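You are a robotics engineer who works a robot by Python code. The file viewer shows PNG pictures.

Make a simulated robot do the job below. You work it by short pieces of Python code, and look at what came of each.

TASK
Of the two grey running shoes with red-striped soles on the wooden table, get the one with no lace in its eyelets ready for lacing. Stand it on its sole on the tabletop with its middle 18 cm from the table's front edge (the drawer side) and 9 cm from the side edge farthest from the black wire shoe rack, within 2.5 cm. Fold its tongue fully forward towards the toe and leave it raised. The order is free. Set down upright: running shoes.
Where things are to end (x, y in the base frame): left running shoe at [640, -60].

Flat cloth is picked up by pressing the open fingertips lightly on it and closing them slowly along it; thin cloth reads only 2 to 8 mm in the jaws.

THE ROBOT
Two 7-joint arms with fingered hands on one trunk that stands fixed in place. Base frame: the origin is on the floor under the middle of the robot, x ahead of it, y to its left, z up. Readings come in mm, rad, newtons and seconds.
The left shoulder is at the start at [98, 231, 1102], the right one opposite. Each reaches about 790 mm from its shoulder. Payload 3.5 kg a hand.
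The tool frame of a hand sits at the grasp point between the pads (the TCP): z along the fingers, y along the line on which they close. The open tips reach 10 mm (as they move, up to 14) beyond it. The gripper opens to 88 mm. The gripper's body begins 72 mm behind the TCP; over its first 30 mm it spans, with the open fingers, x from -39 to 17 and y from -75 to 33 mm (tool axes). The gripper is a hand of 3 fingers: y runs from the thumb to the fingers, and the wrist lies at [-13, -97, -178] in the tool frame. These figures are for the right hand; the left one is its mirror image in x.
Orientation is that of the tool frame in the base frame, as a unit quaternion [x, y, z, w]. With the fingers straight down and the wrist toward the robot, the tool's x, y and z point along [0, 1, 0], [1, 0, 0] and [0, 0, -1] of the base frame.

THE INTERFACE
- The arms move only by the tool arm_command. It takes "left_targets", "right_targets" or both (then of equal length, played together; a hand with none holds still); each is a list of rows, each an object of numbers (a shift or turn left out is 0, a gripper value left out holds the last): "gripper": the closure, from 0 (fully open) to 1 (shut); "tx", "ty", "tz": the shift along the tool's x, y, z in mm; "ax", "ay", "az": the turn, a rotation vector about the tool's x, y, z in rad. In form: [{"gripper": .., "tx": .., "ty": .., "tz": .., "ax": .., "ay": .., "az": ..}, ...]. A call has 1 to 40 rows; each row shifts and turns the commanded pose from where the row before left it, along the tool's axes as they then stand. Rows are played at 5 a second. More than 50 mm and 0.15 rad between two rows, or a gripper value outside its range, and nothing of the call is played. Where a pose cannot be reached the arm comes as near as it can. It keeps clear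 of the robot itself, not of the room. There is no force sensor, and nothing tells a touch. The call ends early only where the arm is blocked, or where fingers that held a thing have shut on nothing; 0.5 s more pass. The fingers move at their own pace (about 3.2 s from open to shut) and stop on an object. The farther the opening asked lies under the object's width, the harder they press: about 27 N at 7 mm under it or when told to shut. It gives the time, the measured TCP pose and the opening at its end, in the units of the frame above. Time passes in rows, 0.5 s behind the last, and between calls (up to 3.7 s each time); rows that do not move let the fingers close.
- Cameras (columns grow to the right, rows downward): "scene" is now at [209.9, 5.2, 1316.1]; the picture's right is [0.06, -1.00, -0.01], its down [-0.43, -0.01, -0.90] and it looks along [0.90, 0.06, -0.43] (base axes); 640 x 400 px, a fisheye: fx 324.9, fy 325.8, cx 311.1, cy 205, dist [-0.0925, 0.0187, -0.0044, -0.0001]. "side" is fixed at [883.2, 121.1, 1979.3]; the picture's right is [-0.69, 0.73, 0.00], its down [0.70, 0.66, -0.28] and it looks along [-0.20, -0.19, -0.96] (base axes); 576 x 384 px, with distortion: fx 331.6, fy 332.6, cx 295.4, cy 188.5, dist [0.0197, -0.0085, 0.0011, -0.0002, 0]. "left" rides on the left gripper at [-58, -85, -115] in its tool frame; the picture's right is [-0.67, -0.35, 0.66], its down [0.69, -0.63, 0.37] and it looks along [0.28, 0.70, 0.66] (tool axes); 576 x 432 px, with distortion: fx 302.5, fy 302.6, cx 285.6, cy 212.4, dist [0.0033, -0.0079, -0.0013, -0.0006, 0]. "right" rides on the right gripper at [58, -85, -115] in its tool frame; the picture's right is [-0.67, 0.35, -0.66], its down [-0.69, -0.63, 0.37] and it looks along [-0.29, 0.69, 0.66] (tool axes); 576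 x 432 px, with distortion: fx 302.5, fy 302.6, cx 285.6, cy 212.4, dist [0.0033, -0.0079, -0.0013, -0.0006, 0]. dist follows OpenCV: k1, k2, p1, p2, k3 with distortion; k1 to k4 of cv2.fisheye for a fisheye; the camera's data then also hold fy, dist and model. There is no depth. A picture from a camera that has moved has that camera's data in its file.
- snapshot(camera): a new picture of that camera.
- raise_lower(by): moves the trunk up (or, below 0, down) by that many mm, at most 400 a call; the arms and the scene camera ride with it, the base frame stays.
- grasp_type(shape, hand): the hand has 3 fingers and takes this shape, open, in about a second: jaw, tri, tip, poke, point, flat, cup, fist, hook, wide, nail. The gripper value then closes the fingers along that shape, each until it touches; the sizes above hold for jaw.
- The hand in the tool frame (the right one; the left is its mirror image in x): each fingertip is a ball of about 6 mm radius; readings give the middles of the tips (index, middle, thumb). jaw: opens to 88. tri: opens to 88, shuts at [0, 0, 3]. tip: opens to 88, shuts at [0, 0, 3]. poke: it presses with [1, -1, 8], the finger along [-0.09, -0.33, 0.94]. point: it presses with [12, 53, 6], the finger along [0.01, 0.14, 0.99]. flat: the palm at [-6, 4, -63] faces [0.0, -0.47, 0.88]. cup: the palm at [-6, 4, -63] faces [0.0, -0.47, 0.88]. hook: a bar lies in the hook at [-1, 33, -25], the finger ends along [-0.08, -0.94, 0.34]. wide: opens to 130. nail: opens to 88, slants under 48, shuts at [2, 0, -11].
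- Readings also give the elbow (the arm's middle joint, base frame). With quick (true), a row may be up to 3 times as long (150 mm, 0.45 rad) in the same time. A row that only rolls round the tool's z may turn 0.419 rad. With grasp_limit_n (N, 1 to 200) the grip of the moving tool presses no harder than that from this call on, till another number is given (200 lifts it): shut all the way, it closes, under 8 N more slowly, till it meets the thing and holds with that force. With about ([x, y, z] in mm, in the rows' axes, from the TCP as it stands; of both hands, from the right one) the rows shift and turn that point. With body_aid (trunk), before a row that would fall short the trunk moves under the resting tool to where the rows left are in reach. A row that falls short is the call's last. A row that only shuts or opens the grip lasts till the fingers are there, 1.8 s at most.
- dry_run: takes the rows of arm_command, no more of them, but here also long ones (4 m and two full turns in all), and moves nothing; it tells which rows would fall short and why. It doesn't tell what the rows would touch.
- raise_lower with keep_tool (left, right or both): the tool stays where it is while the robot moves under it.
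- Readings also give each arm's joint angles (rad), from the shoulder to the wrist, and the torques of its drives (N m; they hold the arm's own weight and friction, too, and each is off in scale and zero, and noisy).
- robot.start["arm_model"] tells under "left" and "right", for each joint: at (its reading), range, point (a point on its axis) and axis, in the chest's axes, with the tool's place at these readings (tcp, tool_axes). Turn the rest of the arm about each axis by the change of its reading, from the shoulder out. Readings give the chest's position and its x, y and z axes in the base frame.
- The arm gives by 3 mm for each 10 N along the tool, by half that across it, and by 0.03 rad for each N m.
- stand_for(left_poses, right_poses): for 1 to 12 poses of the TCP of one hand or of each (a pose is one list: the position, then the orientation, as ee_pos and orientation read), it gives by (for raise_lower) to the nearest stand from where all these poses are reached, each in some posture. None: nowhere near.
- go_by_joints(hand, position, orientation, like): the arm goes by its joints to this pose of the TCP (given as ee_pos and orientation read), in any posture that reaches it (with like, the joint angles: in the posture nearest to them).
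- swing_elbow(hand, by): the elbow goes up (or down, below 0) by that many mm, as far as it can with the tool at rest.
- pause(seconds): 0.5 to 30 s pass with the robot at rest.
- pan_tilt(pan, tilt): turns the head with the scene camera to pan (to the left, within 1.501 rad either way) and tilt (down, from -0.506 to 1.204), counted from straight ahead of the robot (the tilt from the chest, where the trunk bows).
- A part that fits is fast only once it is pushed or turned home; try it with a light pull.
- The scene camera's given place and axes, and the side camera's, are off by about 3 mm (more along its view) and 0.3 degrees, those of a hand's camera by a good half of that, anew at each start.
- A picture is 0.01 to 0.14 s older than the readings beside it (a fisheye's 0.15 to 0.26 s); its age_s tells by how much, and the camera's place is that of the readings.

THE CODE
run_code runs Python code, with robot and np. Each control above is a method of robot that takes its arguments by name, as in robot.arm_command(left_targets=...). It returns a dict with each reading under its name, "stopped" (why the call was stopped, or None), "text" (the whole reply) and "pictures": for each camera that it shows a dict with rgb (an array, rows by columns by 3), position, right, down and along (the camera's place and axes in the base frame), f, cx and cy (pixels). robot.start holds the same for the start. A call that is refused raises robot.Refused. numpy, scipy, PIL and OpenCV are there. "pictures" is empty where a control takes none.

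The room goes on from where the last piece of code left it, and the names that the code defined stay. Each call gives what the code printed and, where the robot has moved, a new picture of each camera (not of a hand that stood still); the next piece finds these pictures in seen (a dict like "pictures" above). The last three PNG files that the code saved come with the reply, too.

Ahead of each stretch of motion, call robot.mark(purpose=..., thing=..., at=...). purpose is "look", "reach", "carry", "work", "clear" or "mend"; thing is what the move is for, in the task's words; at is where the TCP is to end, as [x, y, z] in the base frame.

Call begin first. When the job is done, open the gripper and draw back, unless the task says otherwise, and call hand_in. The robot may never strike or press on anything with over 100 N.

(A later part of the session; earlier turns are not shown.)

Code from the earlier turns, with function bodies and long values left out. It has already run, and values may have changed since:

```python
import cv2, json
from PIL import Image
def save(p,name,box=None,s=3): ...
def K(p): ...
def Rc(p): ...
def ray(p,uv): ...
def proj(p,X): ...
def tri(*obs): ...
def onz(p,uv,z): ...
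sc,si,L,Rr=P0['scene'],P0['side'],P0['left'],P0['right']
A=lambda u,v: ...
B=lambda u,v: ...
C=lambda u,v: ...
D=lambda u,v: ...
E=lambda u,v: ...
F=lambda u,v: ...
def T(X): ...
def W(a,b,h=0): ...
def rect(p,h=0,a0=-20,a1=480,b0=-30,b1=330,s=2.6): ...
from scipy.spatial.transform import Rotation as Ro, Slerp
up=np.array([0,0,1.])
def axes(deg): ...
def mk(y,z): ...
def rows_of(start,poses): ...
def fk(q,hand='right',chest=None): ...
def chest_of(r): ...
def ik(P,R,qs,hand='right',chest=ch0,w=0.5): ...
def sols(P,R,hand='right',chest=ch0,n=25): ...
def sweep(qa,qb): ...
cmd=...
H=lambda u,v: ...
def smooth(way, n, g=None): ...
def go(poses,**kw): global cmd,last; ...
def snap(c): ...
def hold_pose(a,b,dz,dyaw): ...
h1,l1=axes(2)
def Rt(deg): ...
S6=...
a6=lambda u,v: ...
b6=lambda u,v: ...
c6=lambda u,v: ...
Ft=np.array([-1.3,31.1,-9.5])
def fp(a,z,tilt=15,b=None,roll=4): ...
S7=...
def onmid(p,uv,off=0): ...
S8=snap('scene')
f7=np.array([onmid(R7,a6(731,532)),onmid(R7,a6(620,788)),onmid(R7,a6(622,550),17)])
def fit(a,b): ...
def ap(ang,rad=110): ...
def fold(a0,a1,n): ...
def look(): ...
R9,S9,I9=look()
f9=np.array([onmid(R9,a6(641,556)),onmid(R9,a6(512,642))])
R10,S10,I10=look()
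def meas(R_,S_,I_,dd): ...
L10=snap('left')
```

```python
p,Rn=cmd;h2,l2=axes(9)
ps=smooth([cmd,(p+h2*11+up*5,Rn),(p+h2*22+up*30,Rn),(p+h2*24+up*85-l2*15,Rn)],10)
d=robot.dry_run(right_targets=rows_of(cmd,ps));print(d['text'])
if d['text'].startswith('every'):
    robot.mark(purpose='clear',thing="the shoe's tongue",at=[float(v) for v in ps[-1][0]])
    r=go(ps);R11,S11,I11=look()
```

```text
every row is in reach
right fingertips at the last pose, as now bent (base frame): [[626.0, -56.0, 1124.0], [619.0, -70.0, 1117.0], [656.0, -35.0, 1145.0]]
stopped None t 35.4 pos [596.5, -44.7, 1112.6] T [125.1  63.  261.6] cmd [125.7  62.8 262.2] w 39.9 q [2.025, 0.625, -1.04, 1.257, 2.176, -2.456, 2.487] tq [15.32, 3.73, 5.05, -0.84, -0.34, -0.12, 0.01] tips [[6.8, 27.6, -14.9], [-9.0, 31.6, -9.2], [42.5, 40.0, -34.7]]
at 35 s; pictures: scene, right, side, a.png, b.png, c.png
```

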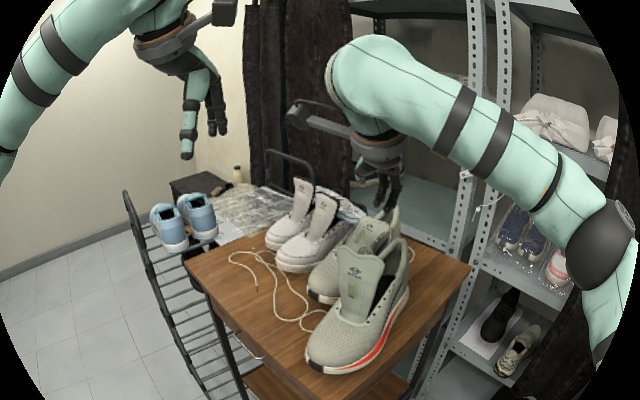

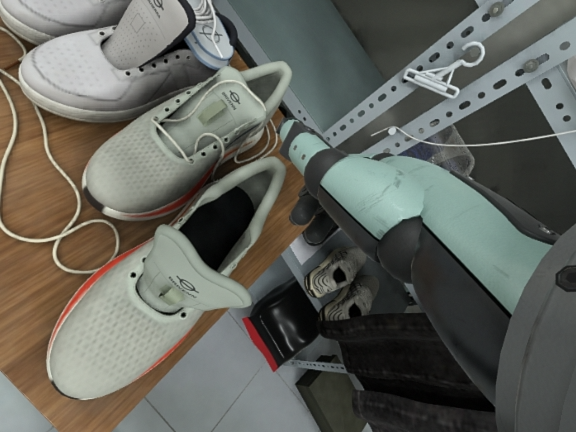

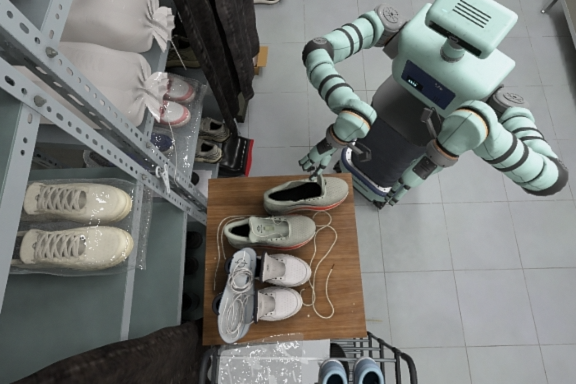

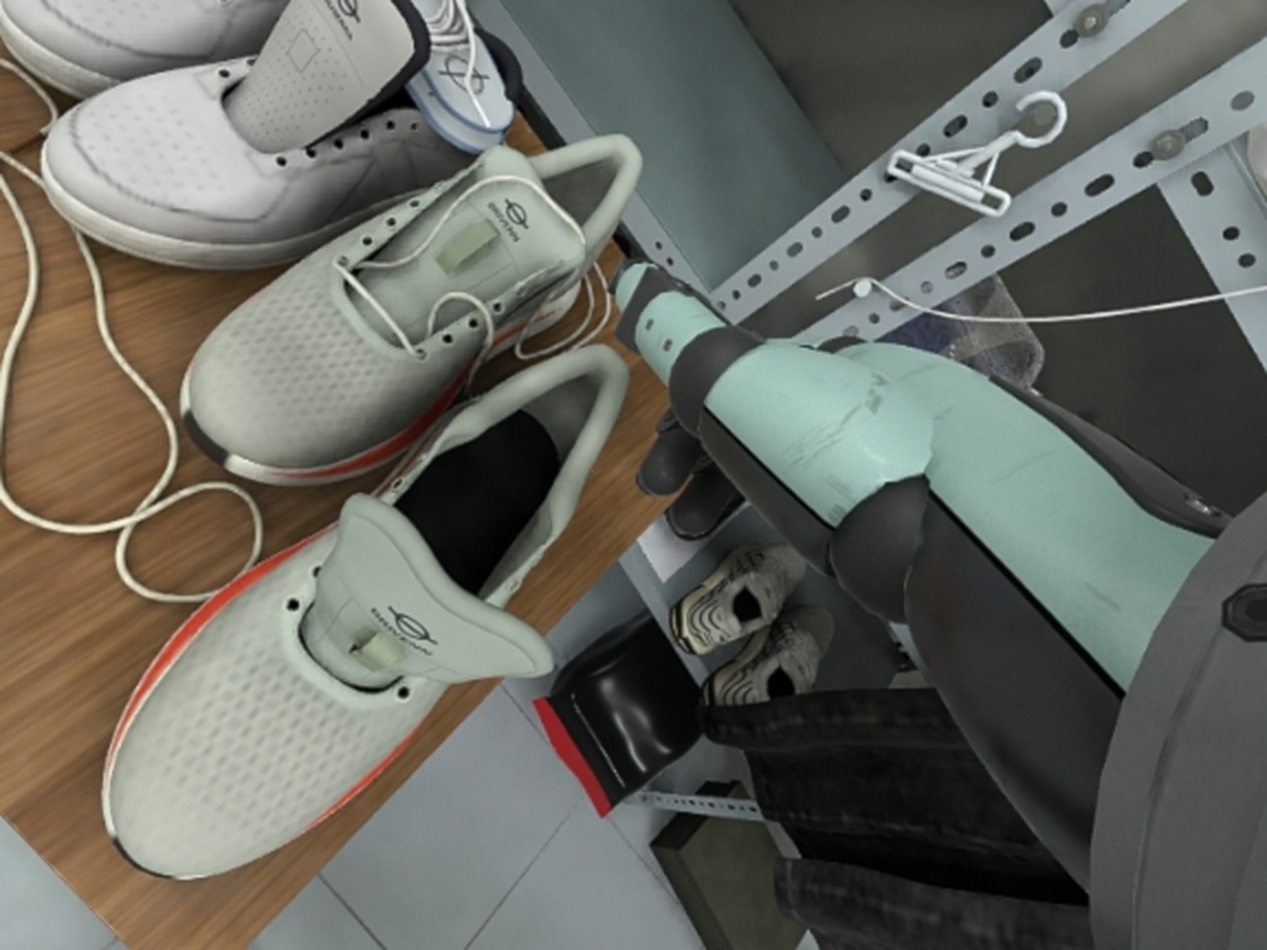

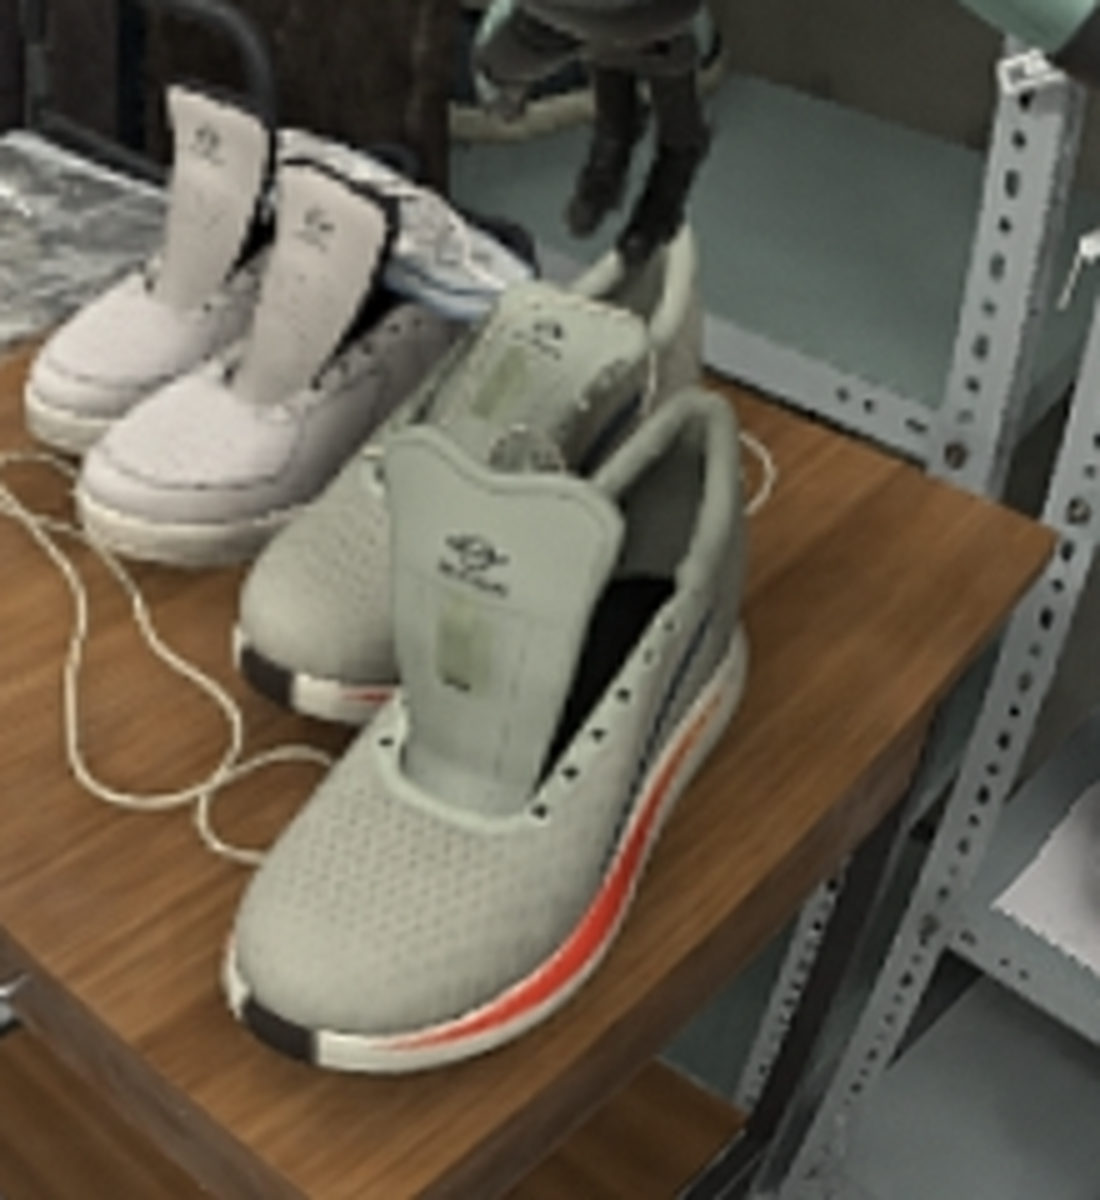

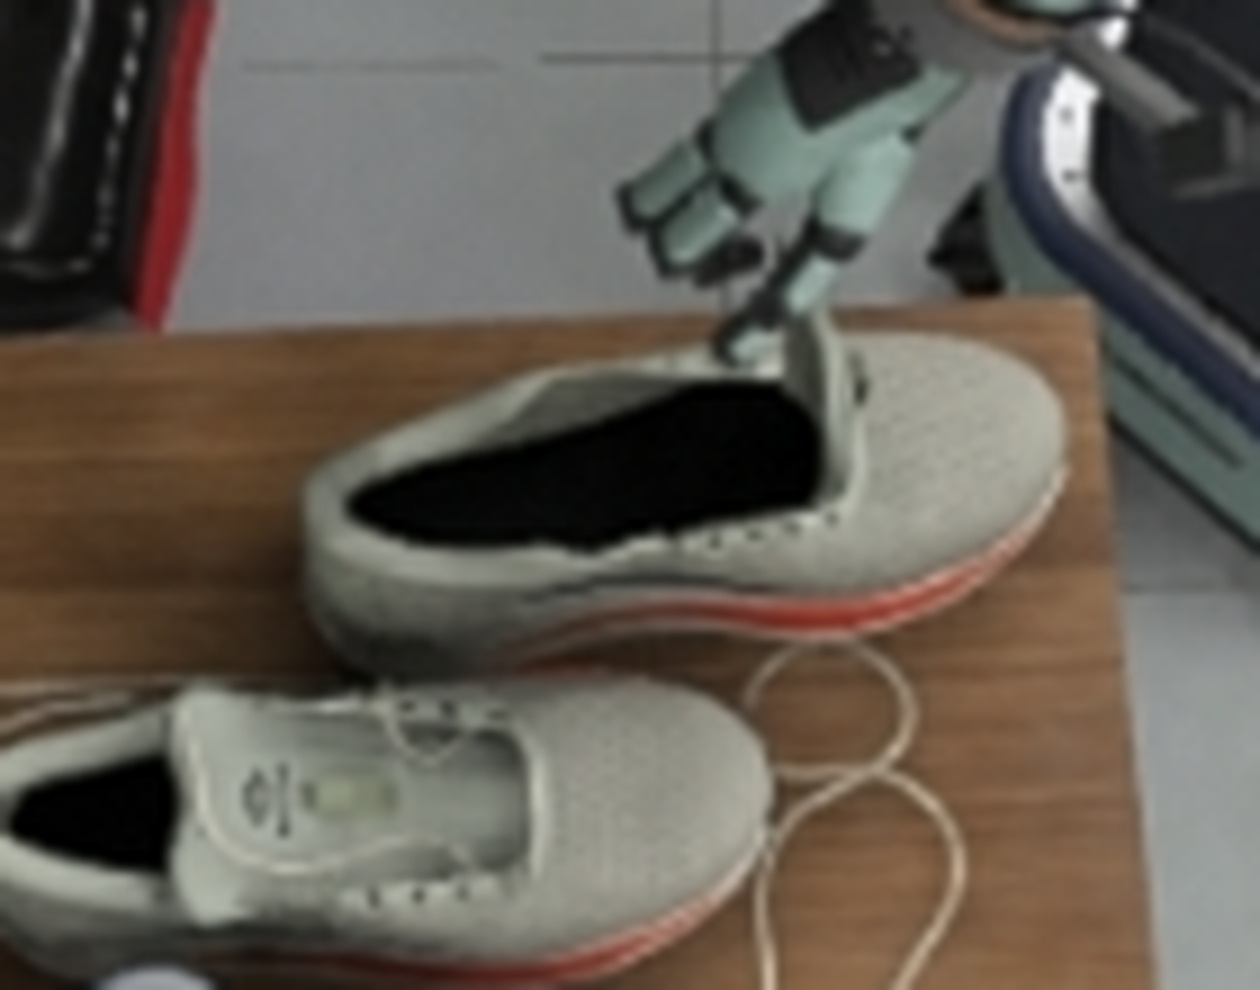

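```python
m11=meas(R11,S11,I11,dict(logo=((412,627),(476,552),None),eL1=((293,604),(386,742),(832,520)),eR1=((403,691),(540,811),None),heel=((612,355),(705,395),(312,485)),toe=((130,862),(275,1038),None)))
def shift(pa,pb,box):
    x0,y0,x1,y1=box
    g=lambda p:cv2.cvtColor(p['rgb'],cv2.COLOR_RGB2GRAY)[y0:y1,x0:x1].astype(np.float32)
    w=np.eye(2,3,dtype=np.float32);cc,w=cv2.findTransformECC(g(pa),g(pb),w,cv2.MOTION_TRANSLATION,(3,200,1e-6),None,1);return w[:,2].round(2),round(cc,3)
for n,S_ in [('7',S7),('8',S8),('9',S9)]: print('toe',n,shift(S6,S_,(300,335,385,378)),'bg',shift(S6,S_,(140,190,230,270)))
print('release: logo',shift(S10,S11,(343,262,368,302)),'toe',shift(S10,S11,(300,335,385,378)),'eyes',shift(S10,S11,(362,296,392,328)),'bg',shift(S10,S11,(140,190,230,270)))
print('laced shoe',shift(si,I11,(225,220,310,250)),'white',shift(si,I11,(220,252,310,325)))
Image.fromarray(rect(I11,20)).save('a.png');Image.fromarray(rect(R11,20)).save('b.png')
Image.fromarray((rect(si,2,b1=520,s=2)//2+rect(I11,2,b1=520,s=2)//2)).save('c.png')
```

```text
logo [ 601.3  -30.7 1023.3] [118.8  76.4 172.3] [array([ 0.9, -0.1]), array([-0.4,  0.1])]
eL1 [621.   -7.2 925.3] [116.6 107.   74.3] [array([0.9, 1.4]), array([-0.3, -0.3]), array([-0.1,  0.3])]
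eR1 [588.6 -58.7 922. ] [129.1  47.4  71. ] [array([ 1. , -0.1]), array([-0.5,  0.2])]
heel [ 752.2 -133.5  988. ] [298.7 107.6 137. ] [array([4. , 2.7]), array([-0.1, -0.3]), array([0.6, 1.7])]
toe [523.   28.1 876.2] [21.6 64.1 25.2] [array([ 3.2, -0.4]), array([-1.4,  0. ])]
toe 7 (array([-0.06, -0.13], dtype=float32), 0.996) bg (array([-0.07, -0.1 ], dtype=float32), 0.993)
toe 8 (array([ 0.01, -0.14], dtype=float32), 0.996) bg (array([-0.01, -0.1 ], dtype=float32), 0.994)
toe 9 (array([-0.01,  0.13], dtype=float32), 0.997) bg (array([0.06, 0.27], dtype=float32), 0.987)
release: logo (array([ 0.41, -0.36], dtype=float32), 0.825) toe (array([ 0.18, -0.37], dtype=float32), 0.976) eyes (array([ 0.16, -0.14], dtype=float32), 0.988) bg (array([0.1, 0.1], dtype=float32), 0.992)
laced shoe (array([-0.02, -0.  ], dtype=float32), 0.989) white (array([0.02, 0.05], dtype=float32), 0.995)
at 35 s; pictures: a.png, b.png, c.png
```

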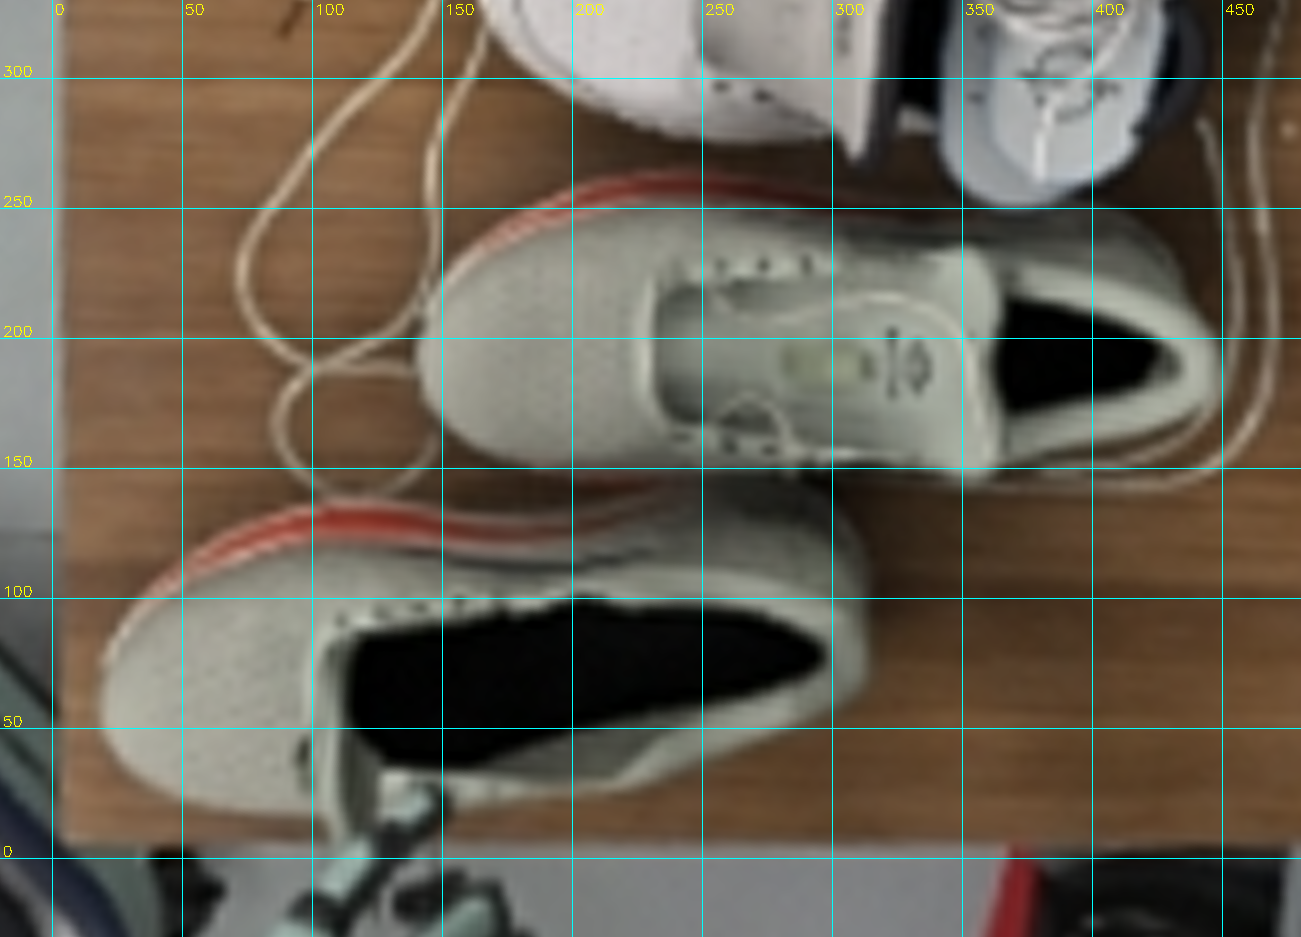

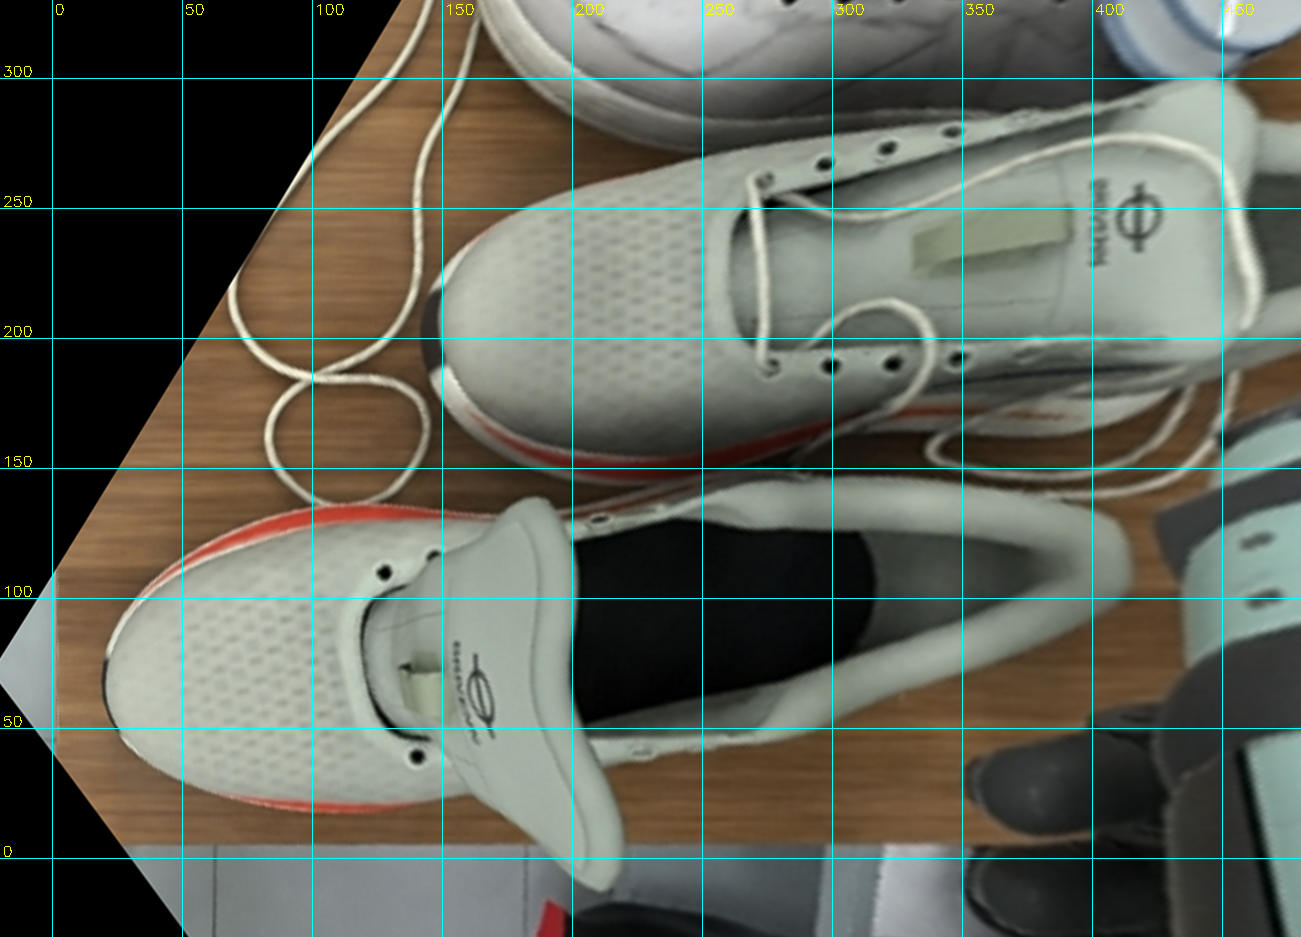

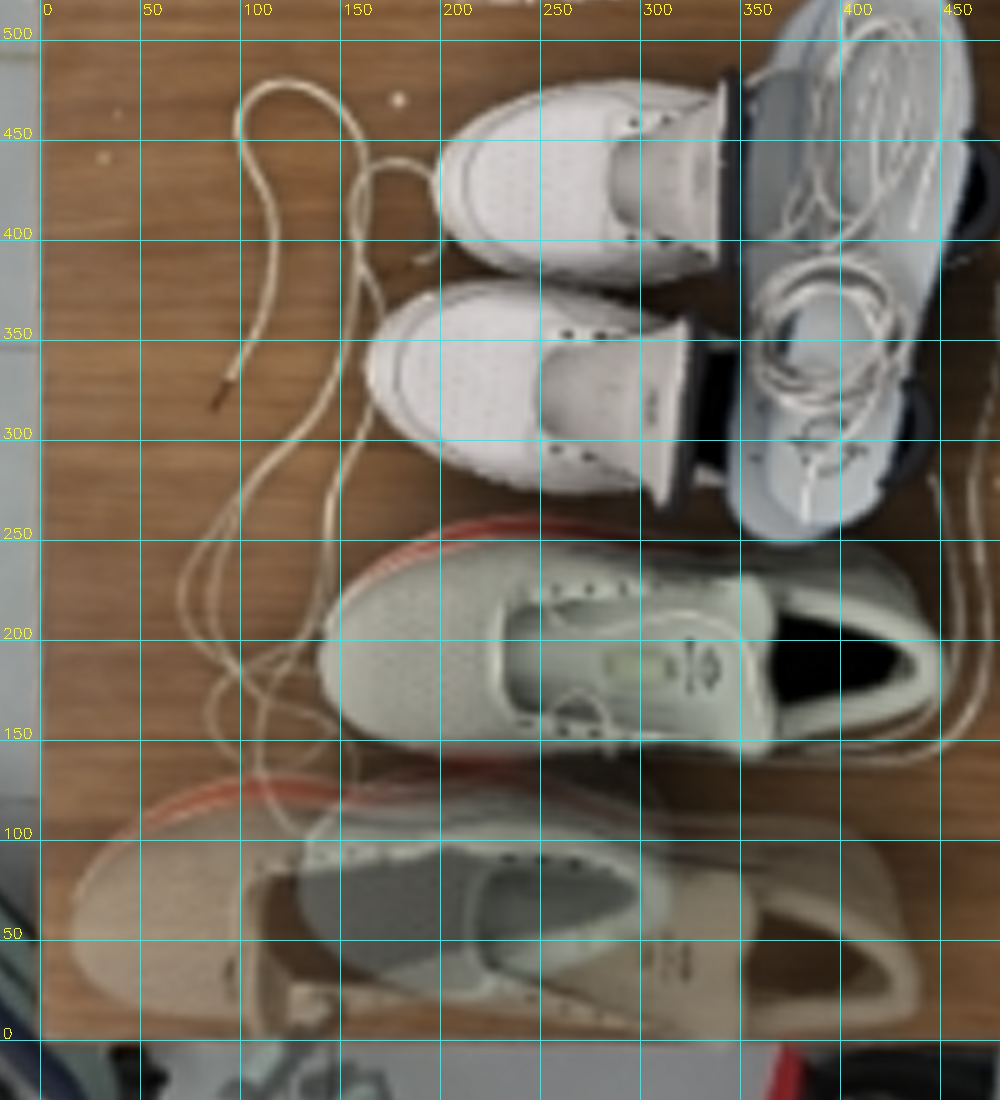

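```python
p,Rn=cmd
Q=p+np.array([-95,-140,45])
ps=smooth([cmd,(Q,Ro.from_rotvec(up*0.35)*Rn)],9,0.0)
d=robot.dry_run(right_targets=rows_of(cmd,ps));print(d['text'])
if d['text'].startswith('every'):
    robot.mark(purpose='clear',thing='the unlaced grey running shoe',at=[float(v) for v in Q])
    r=go(ps);R12,S12,I12=look()
    print('tongue',shift(S11,S12,(343,262,368,302)),'bg',shift(S11,S12,(140,190,230,270)))
```

```text
every row is in reach
right fingertips at the last pose, as now bent (base frame): [[532.0, -185.0, 1169.0], [531.0, -201.0, 1162.0], [554.0, -155.0, 1190.0]]
stopped None t 38.2 pos [501.4, -185.4, 1158.5] T [ 154.6 -104.2  307.5] cmd [ 154.7 -103.9  307.2] w 39.9 q [1.937, 1.201, -0.871, 1.791, 2.447, -2.384, 2.143] tq [11.58, 1.86, 4.93, -1.94, -0.29, -0.04, 0.04] tips [[6.8, 27.6, -14.9], [-9.0, 31.6, -9.2], [42.5, 40.0, -34.7]]
tongue (array([-0.45, -0.09], dtype=float32), 0.774) bg (array([-0.07,  0.04], dtype=float32), 0.995)
at 38 s; pictures: scene, right, side, a.png, b.png, c.png
```

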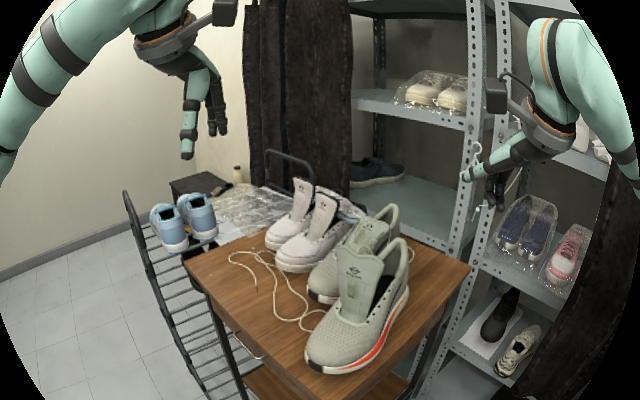

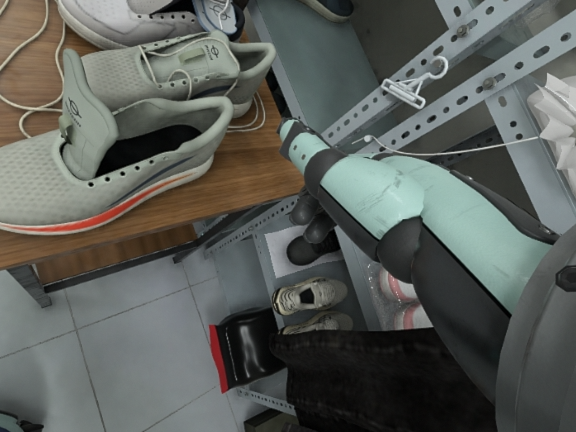

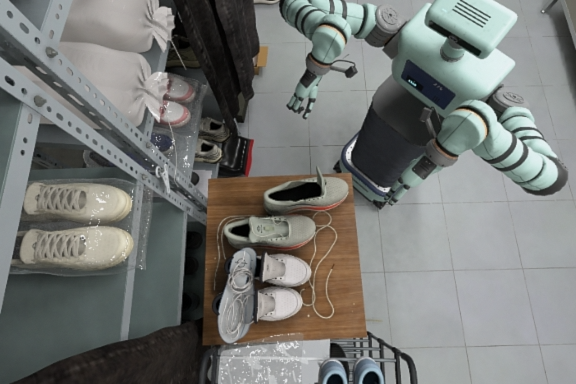

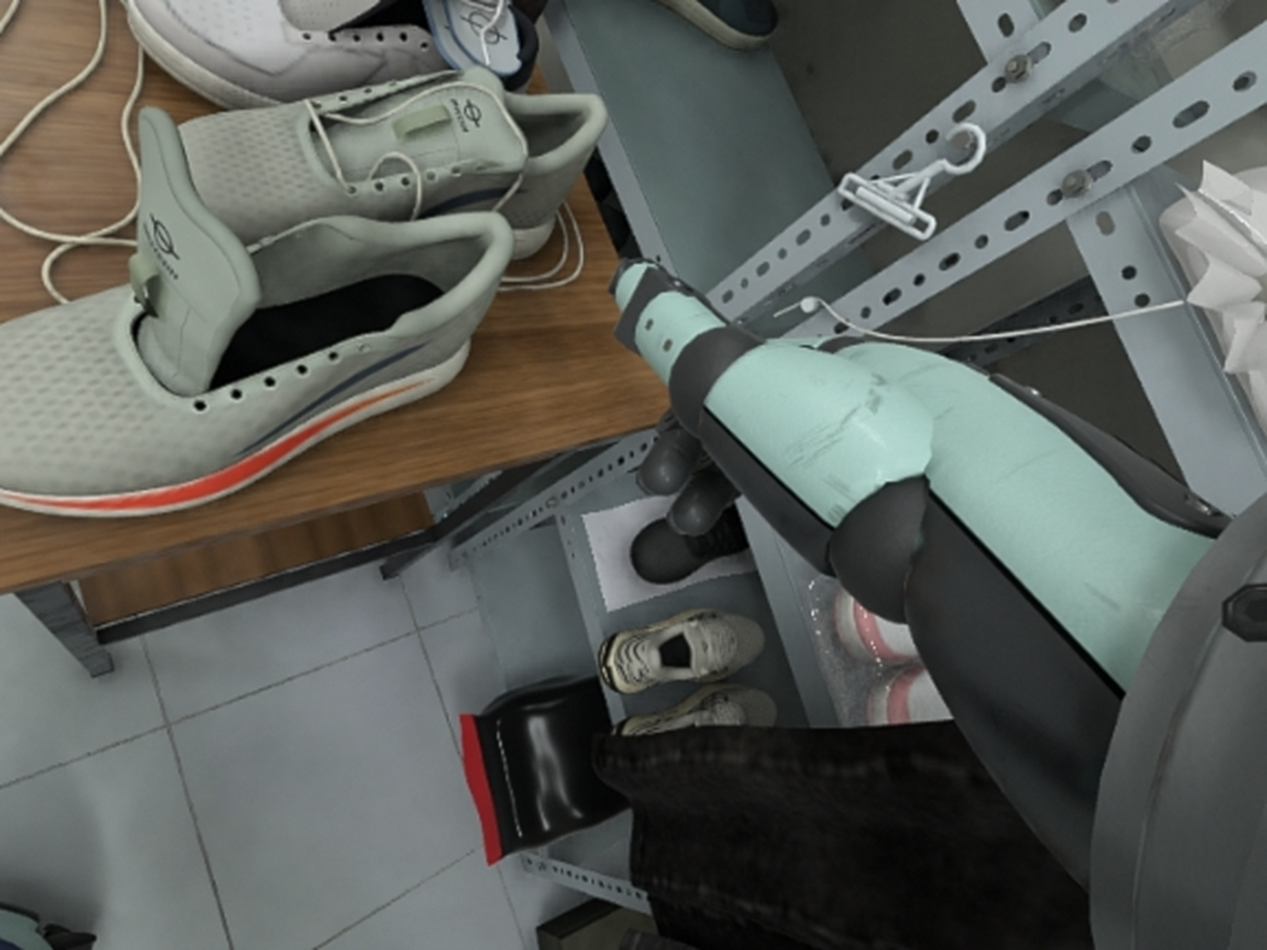

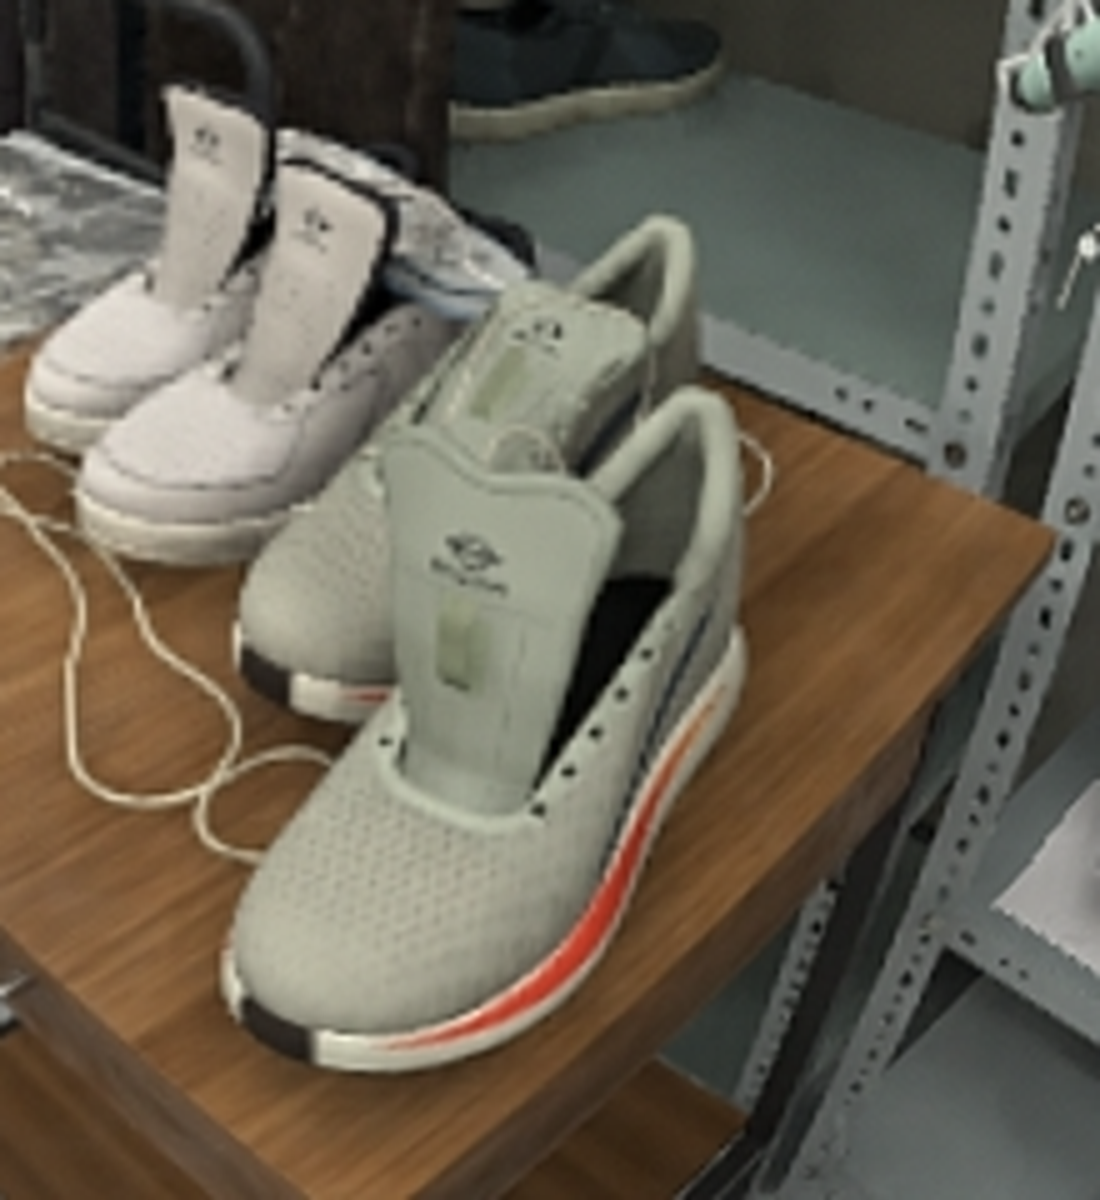

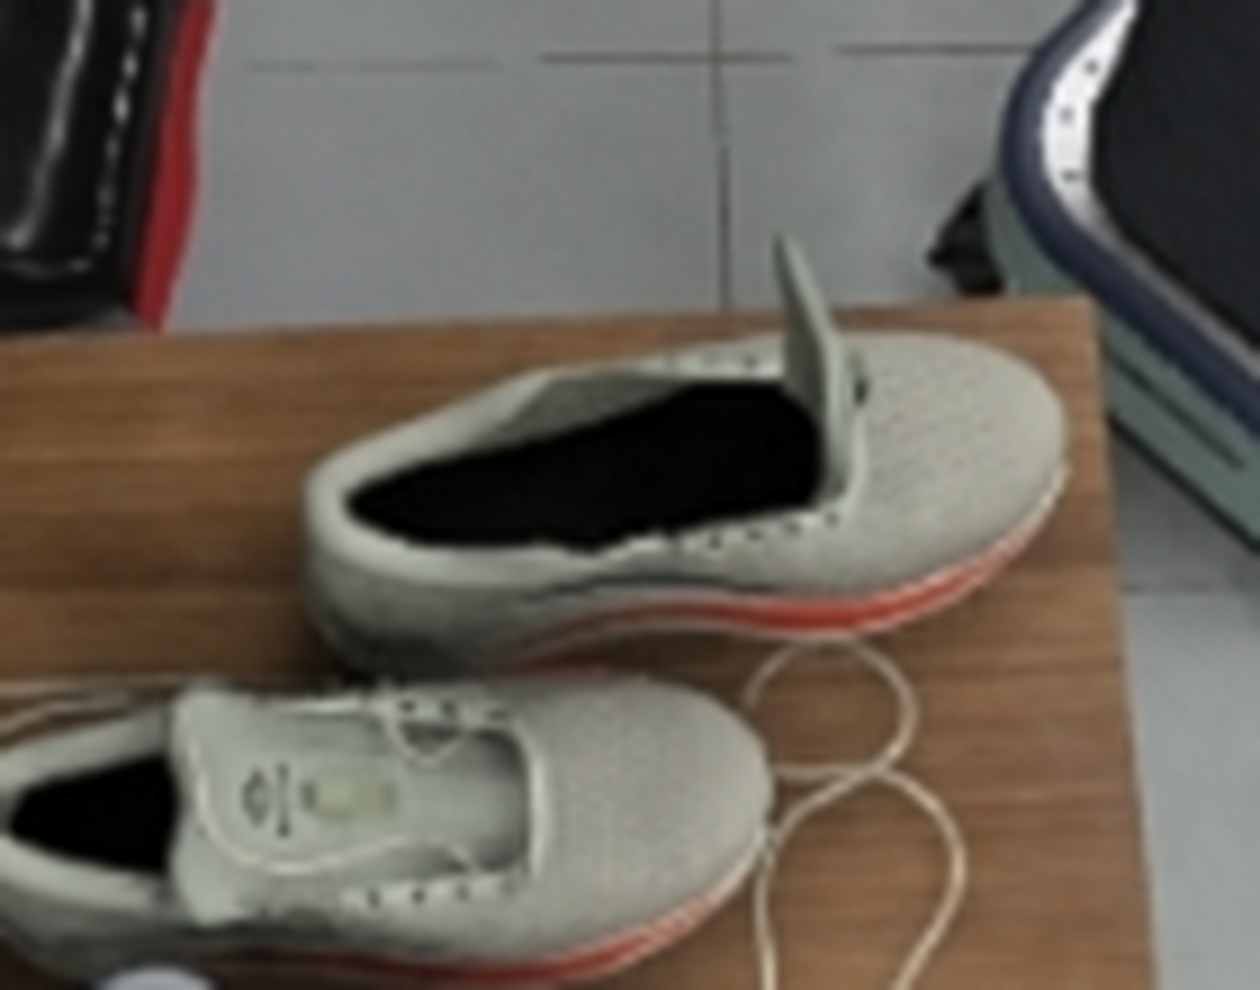

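Request:
hand_in()

```text
Handed in.
```

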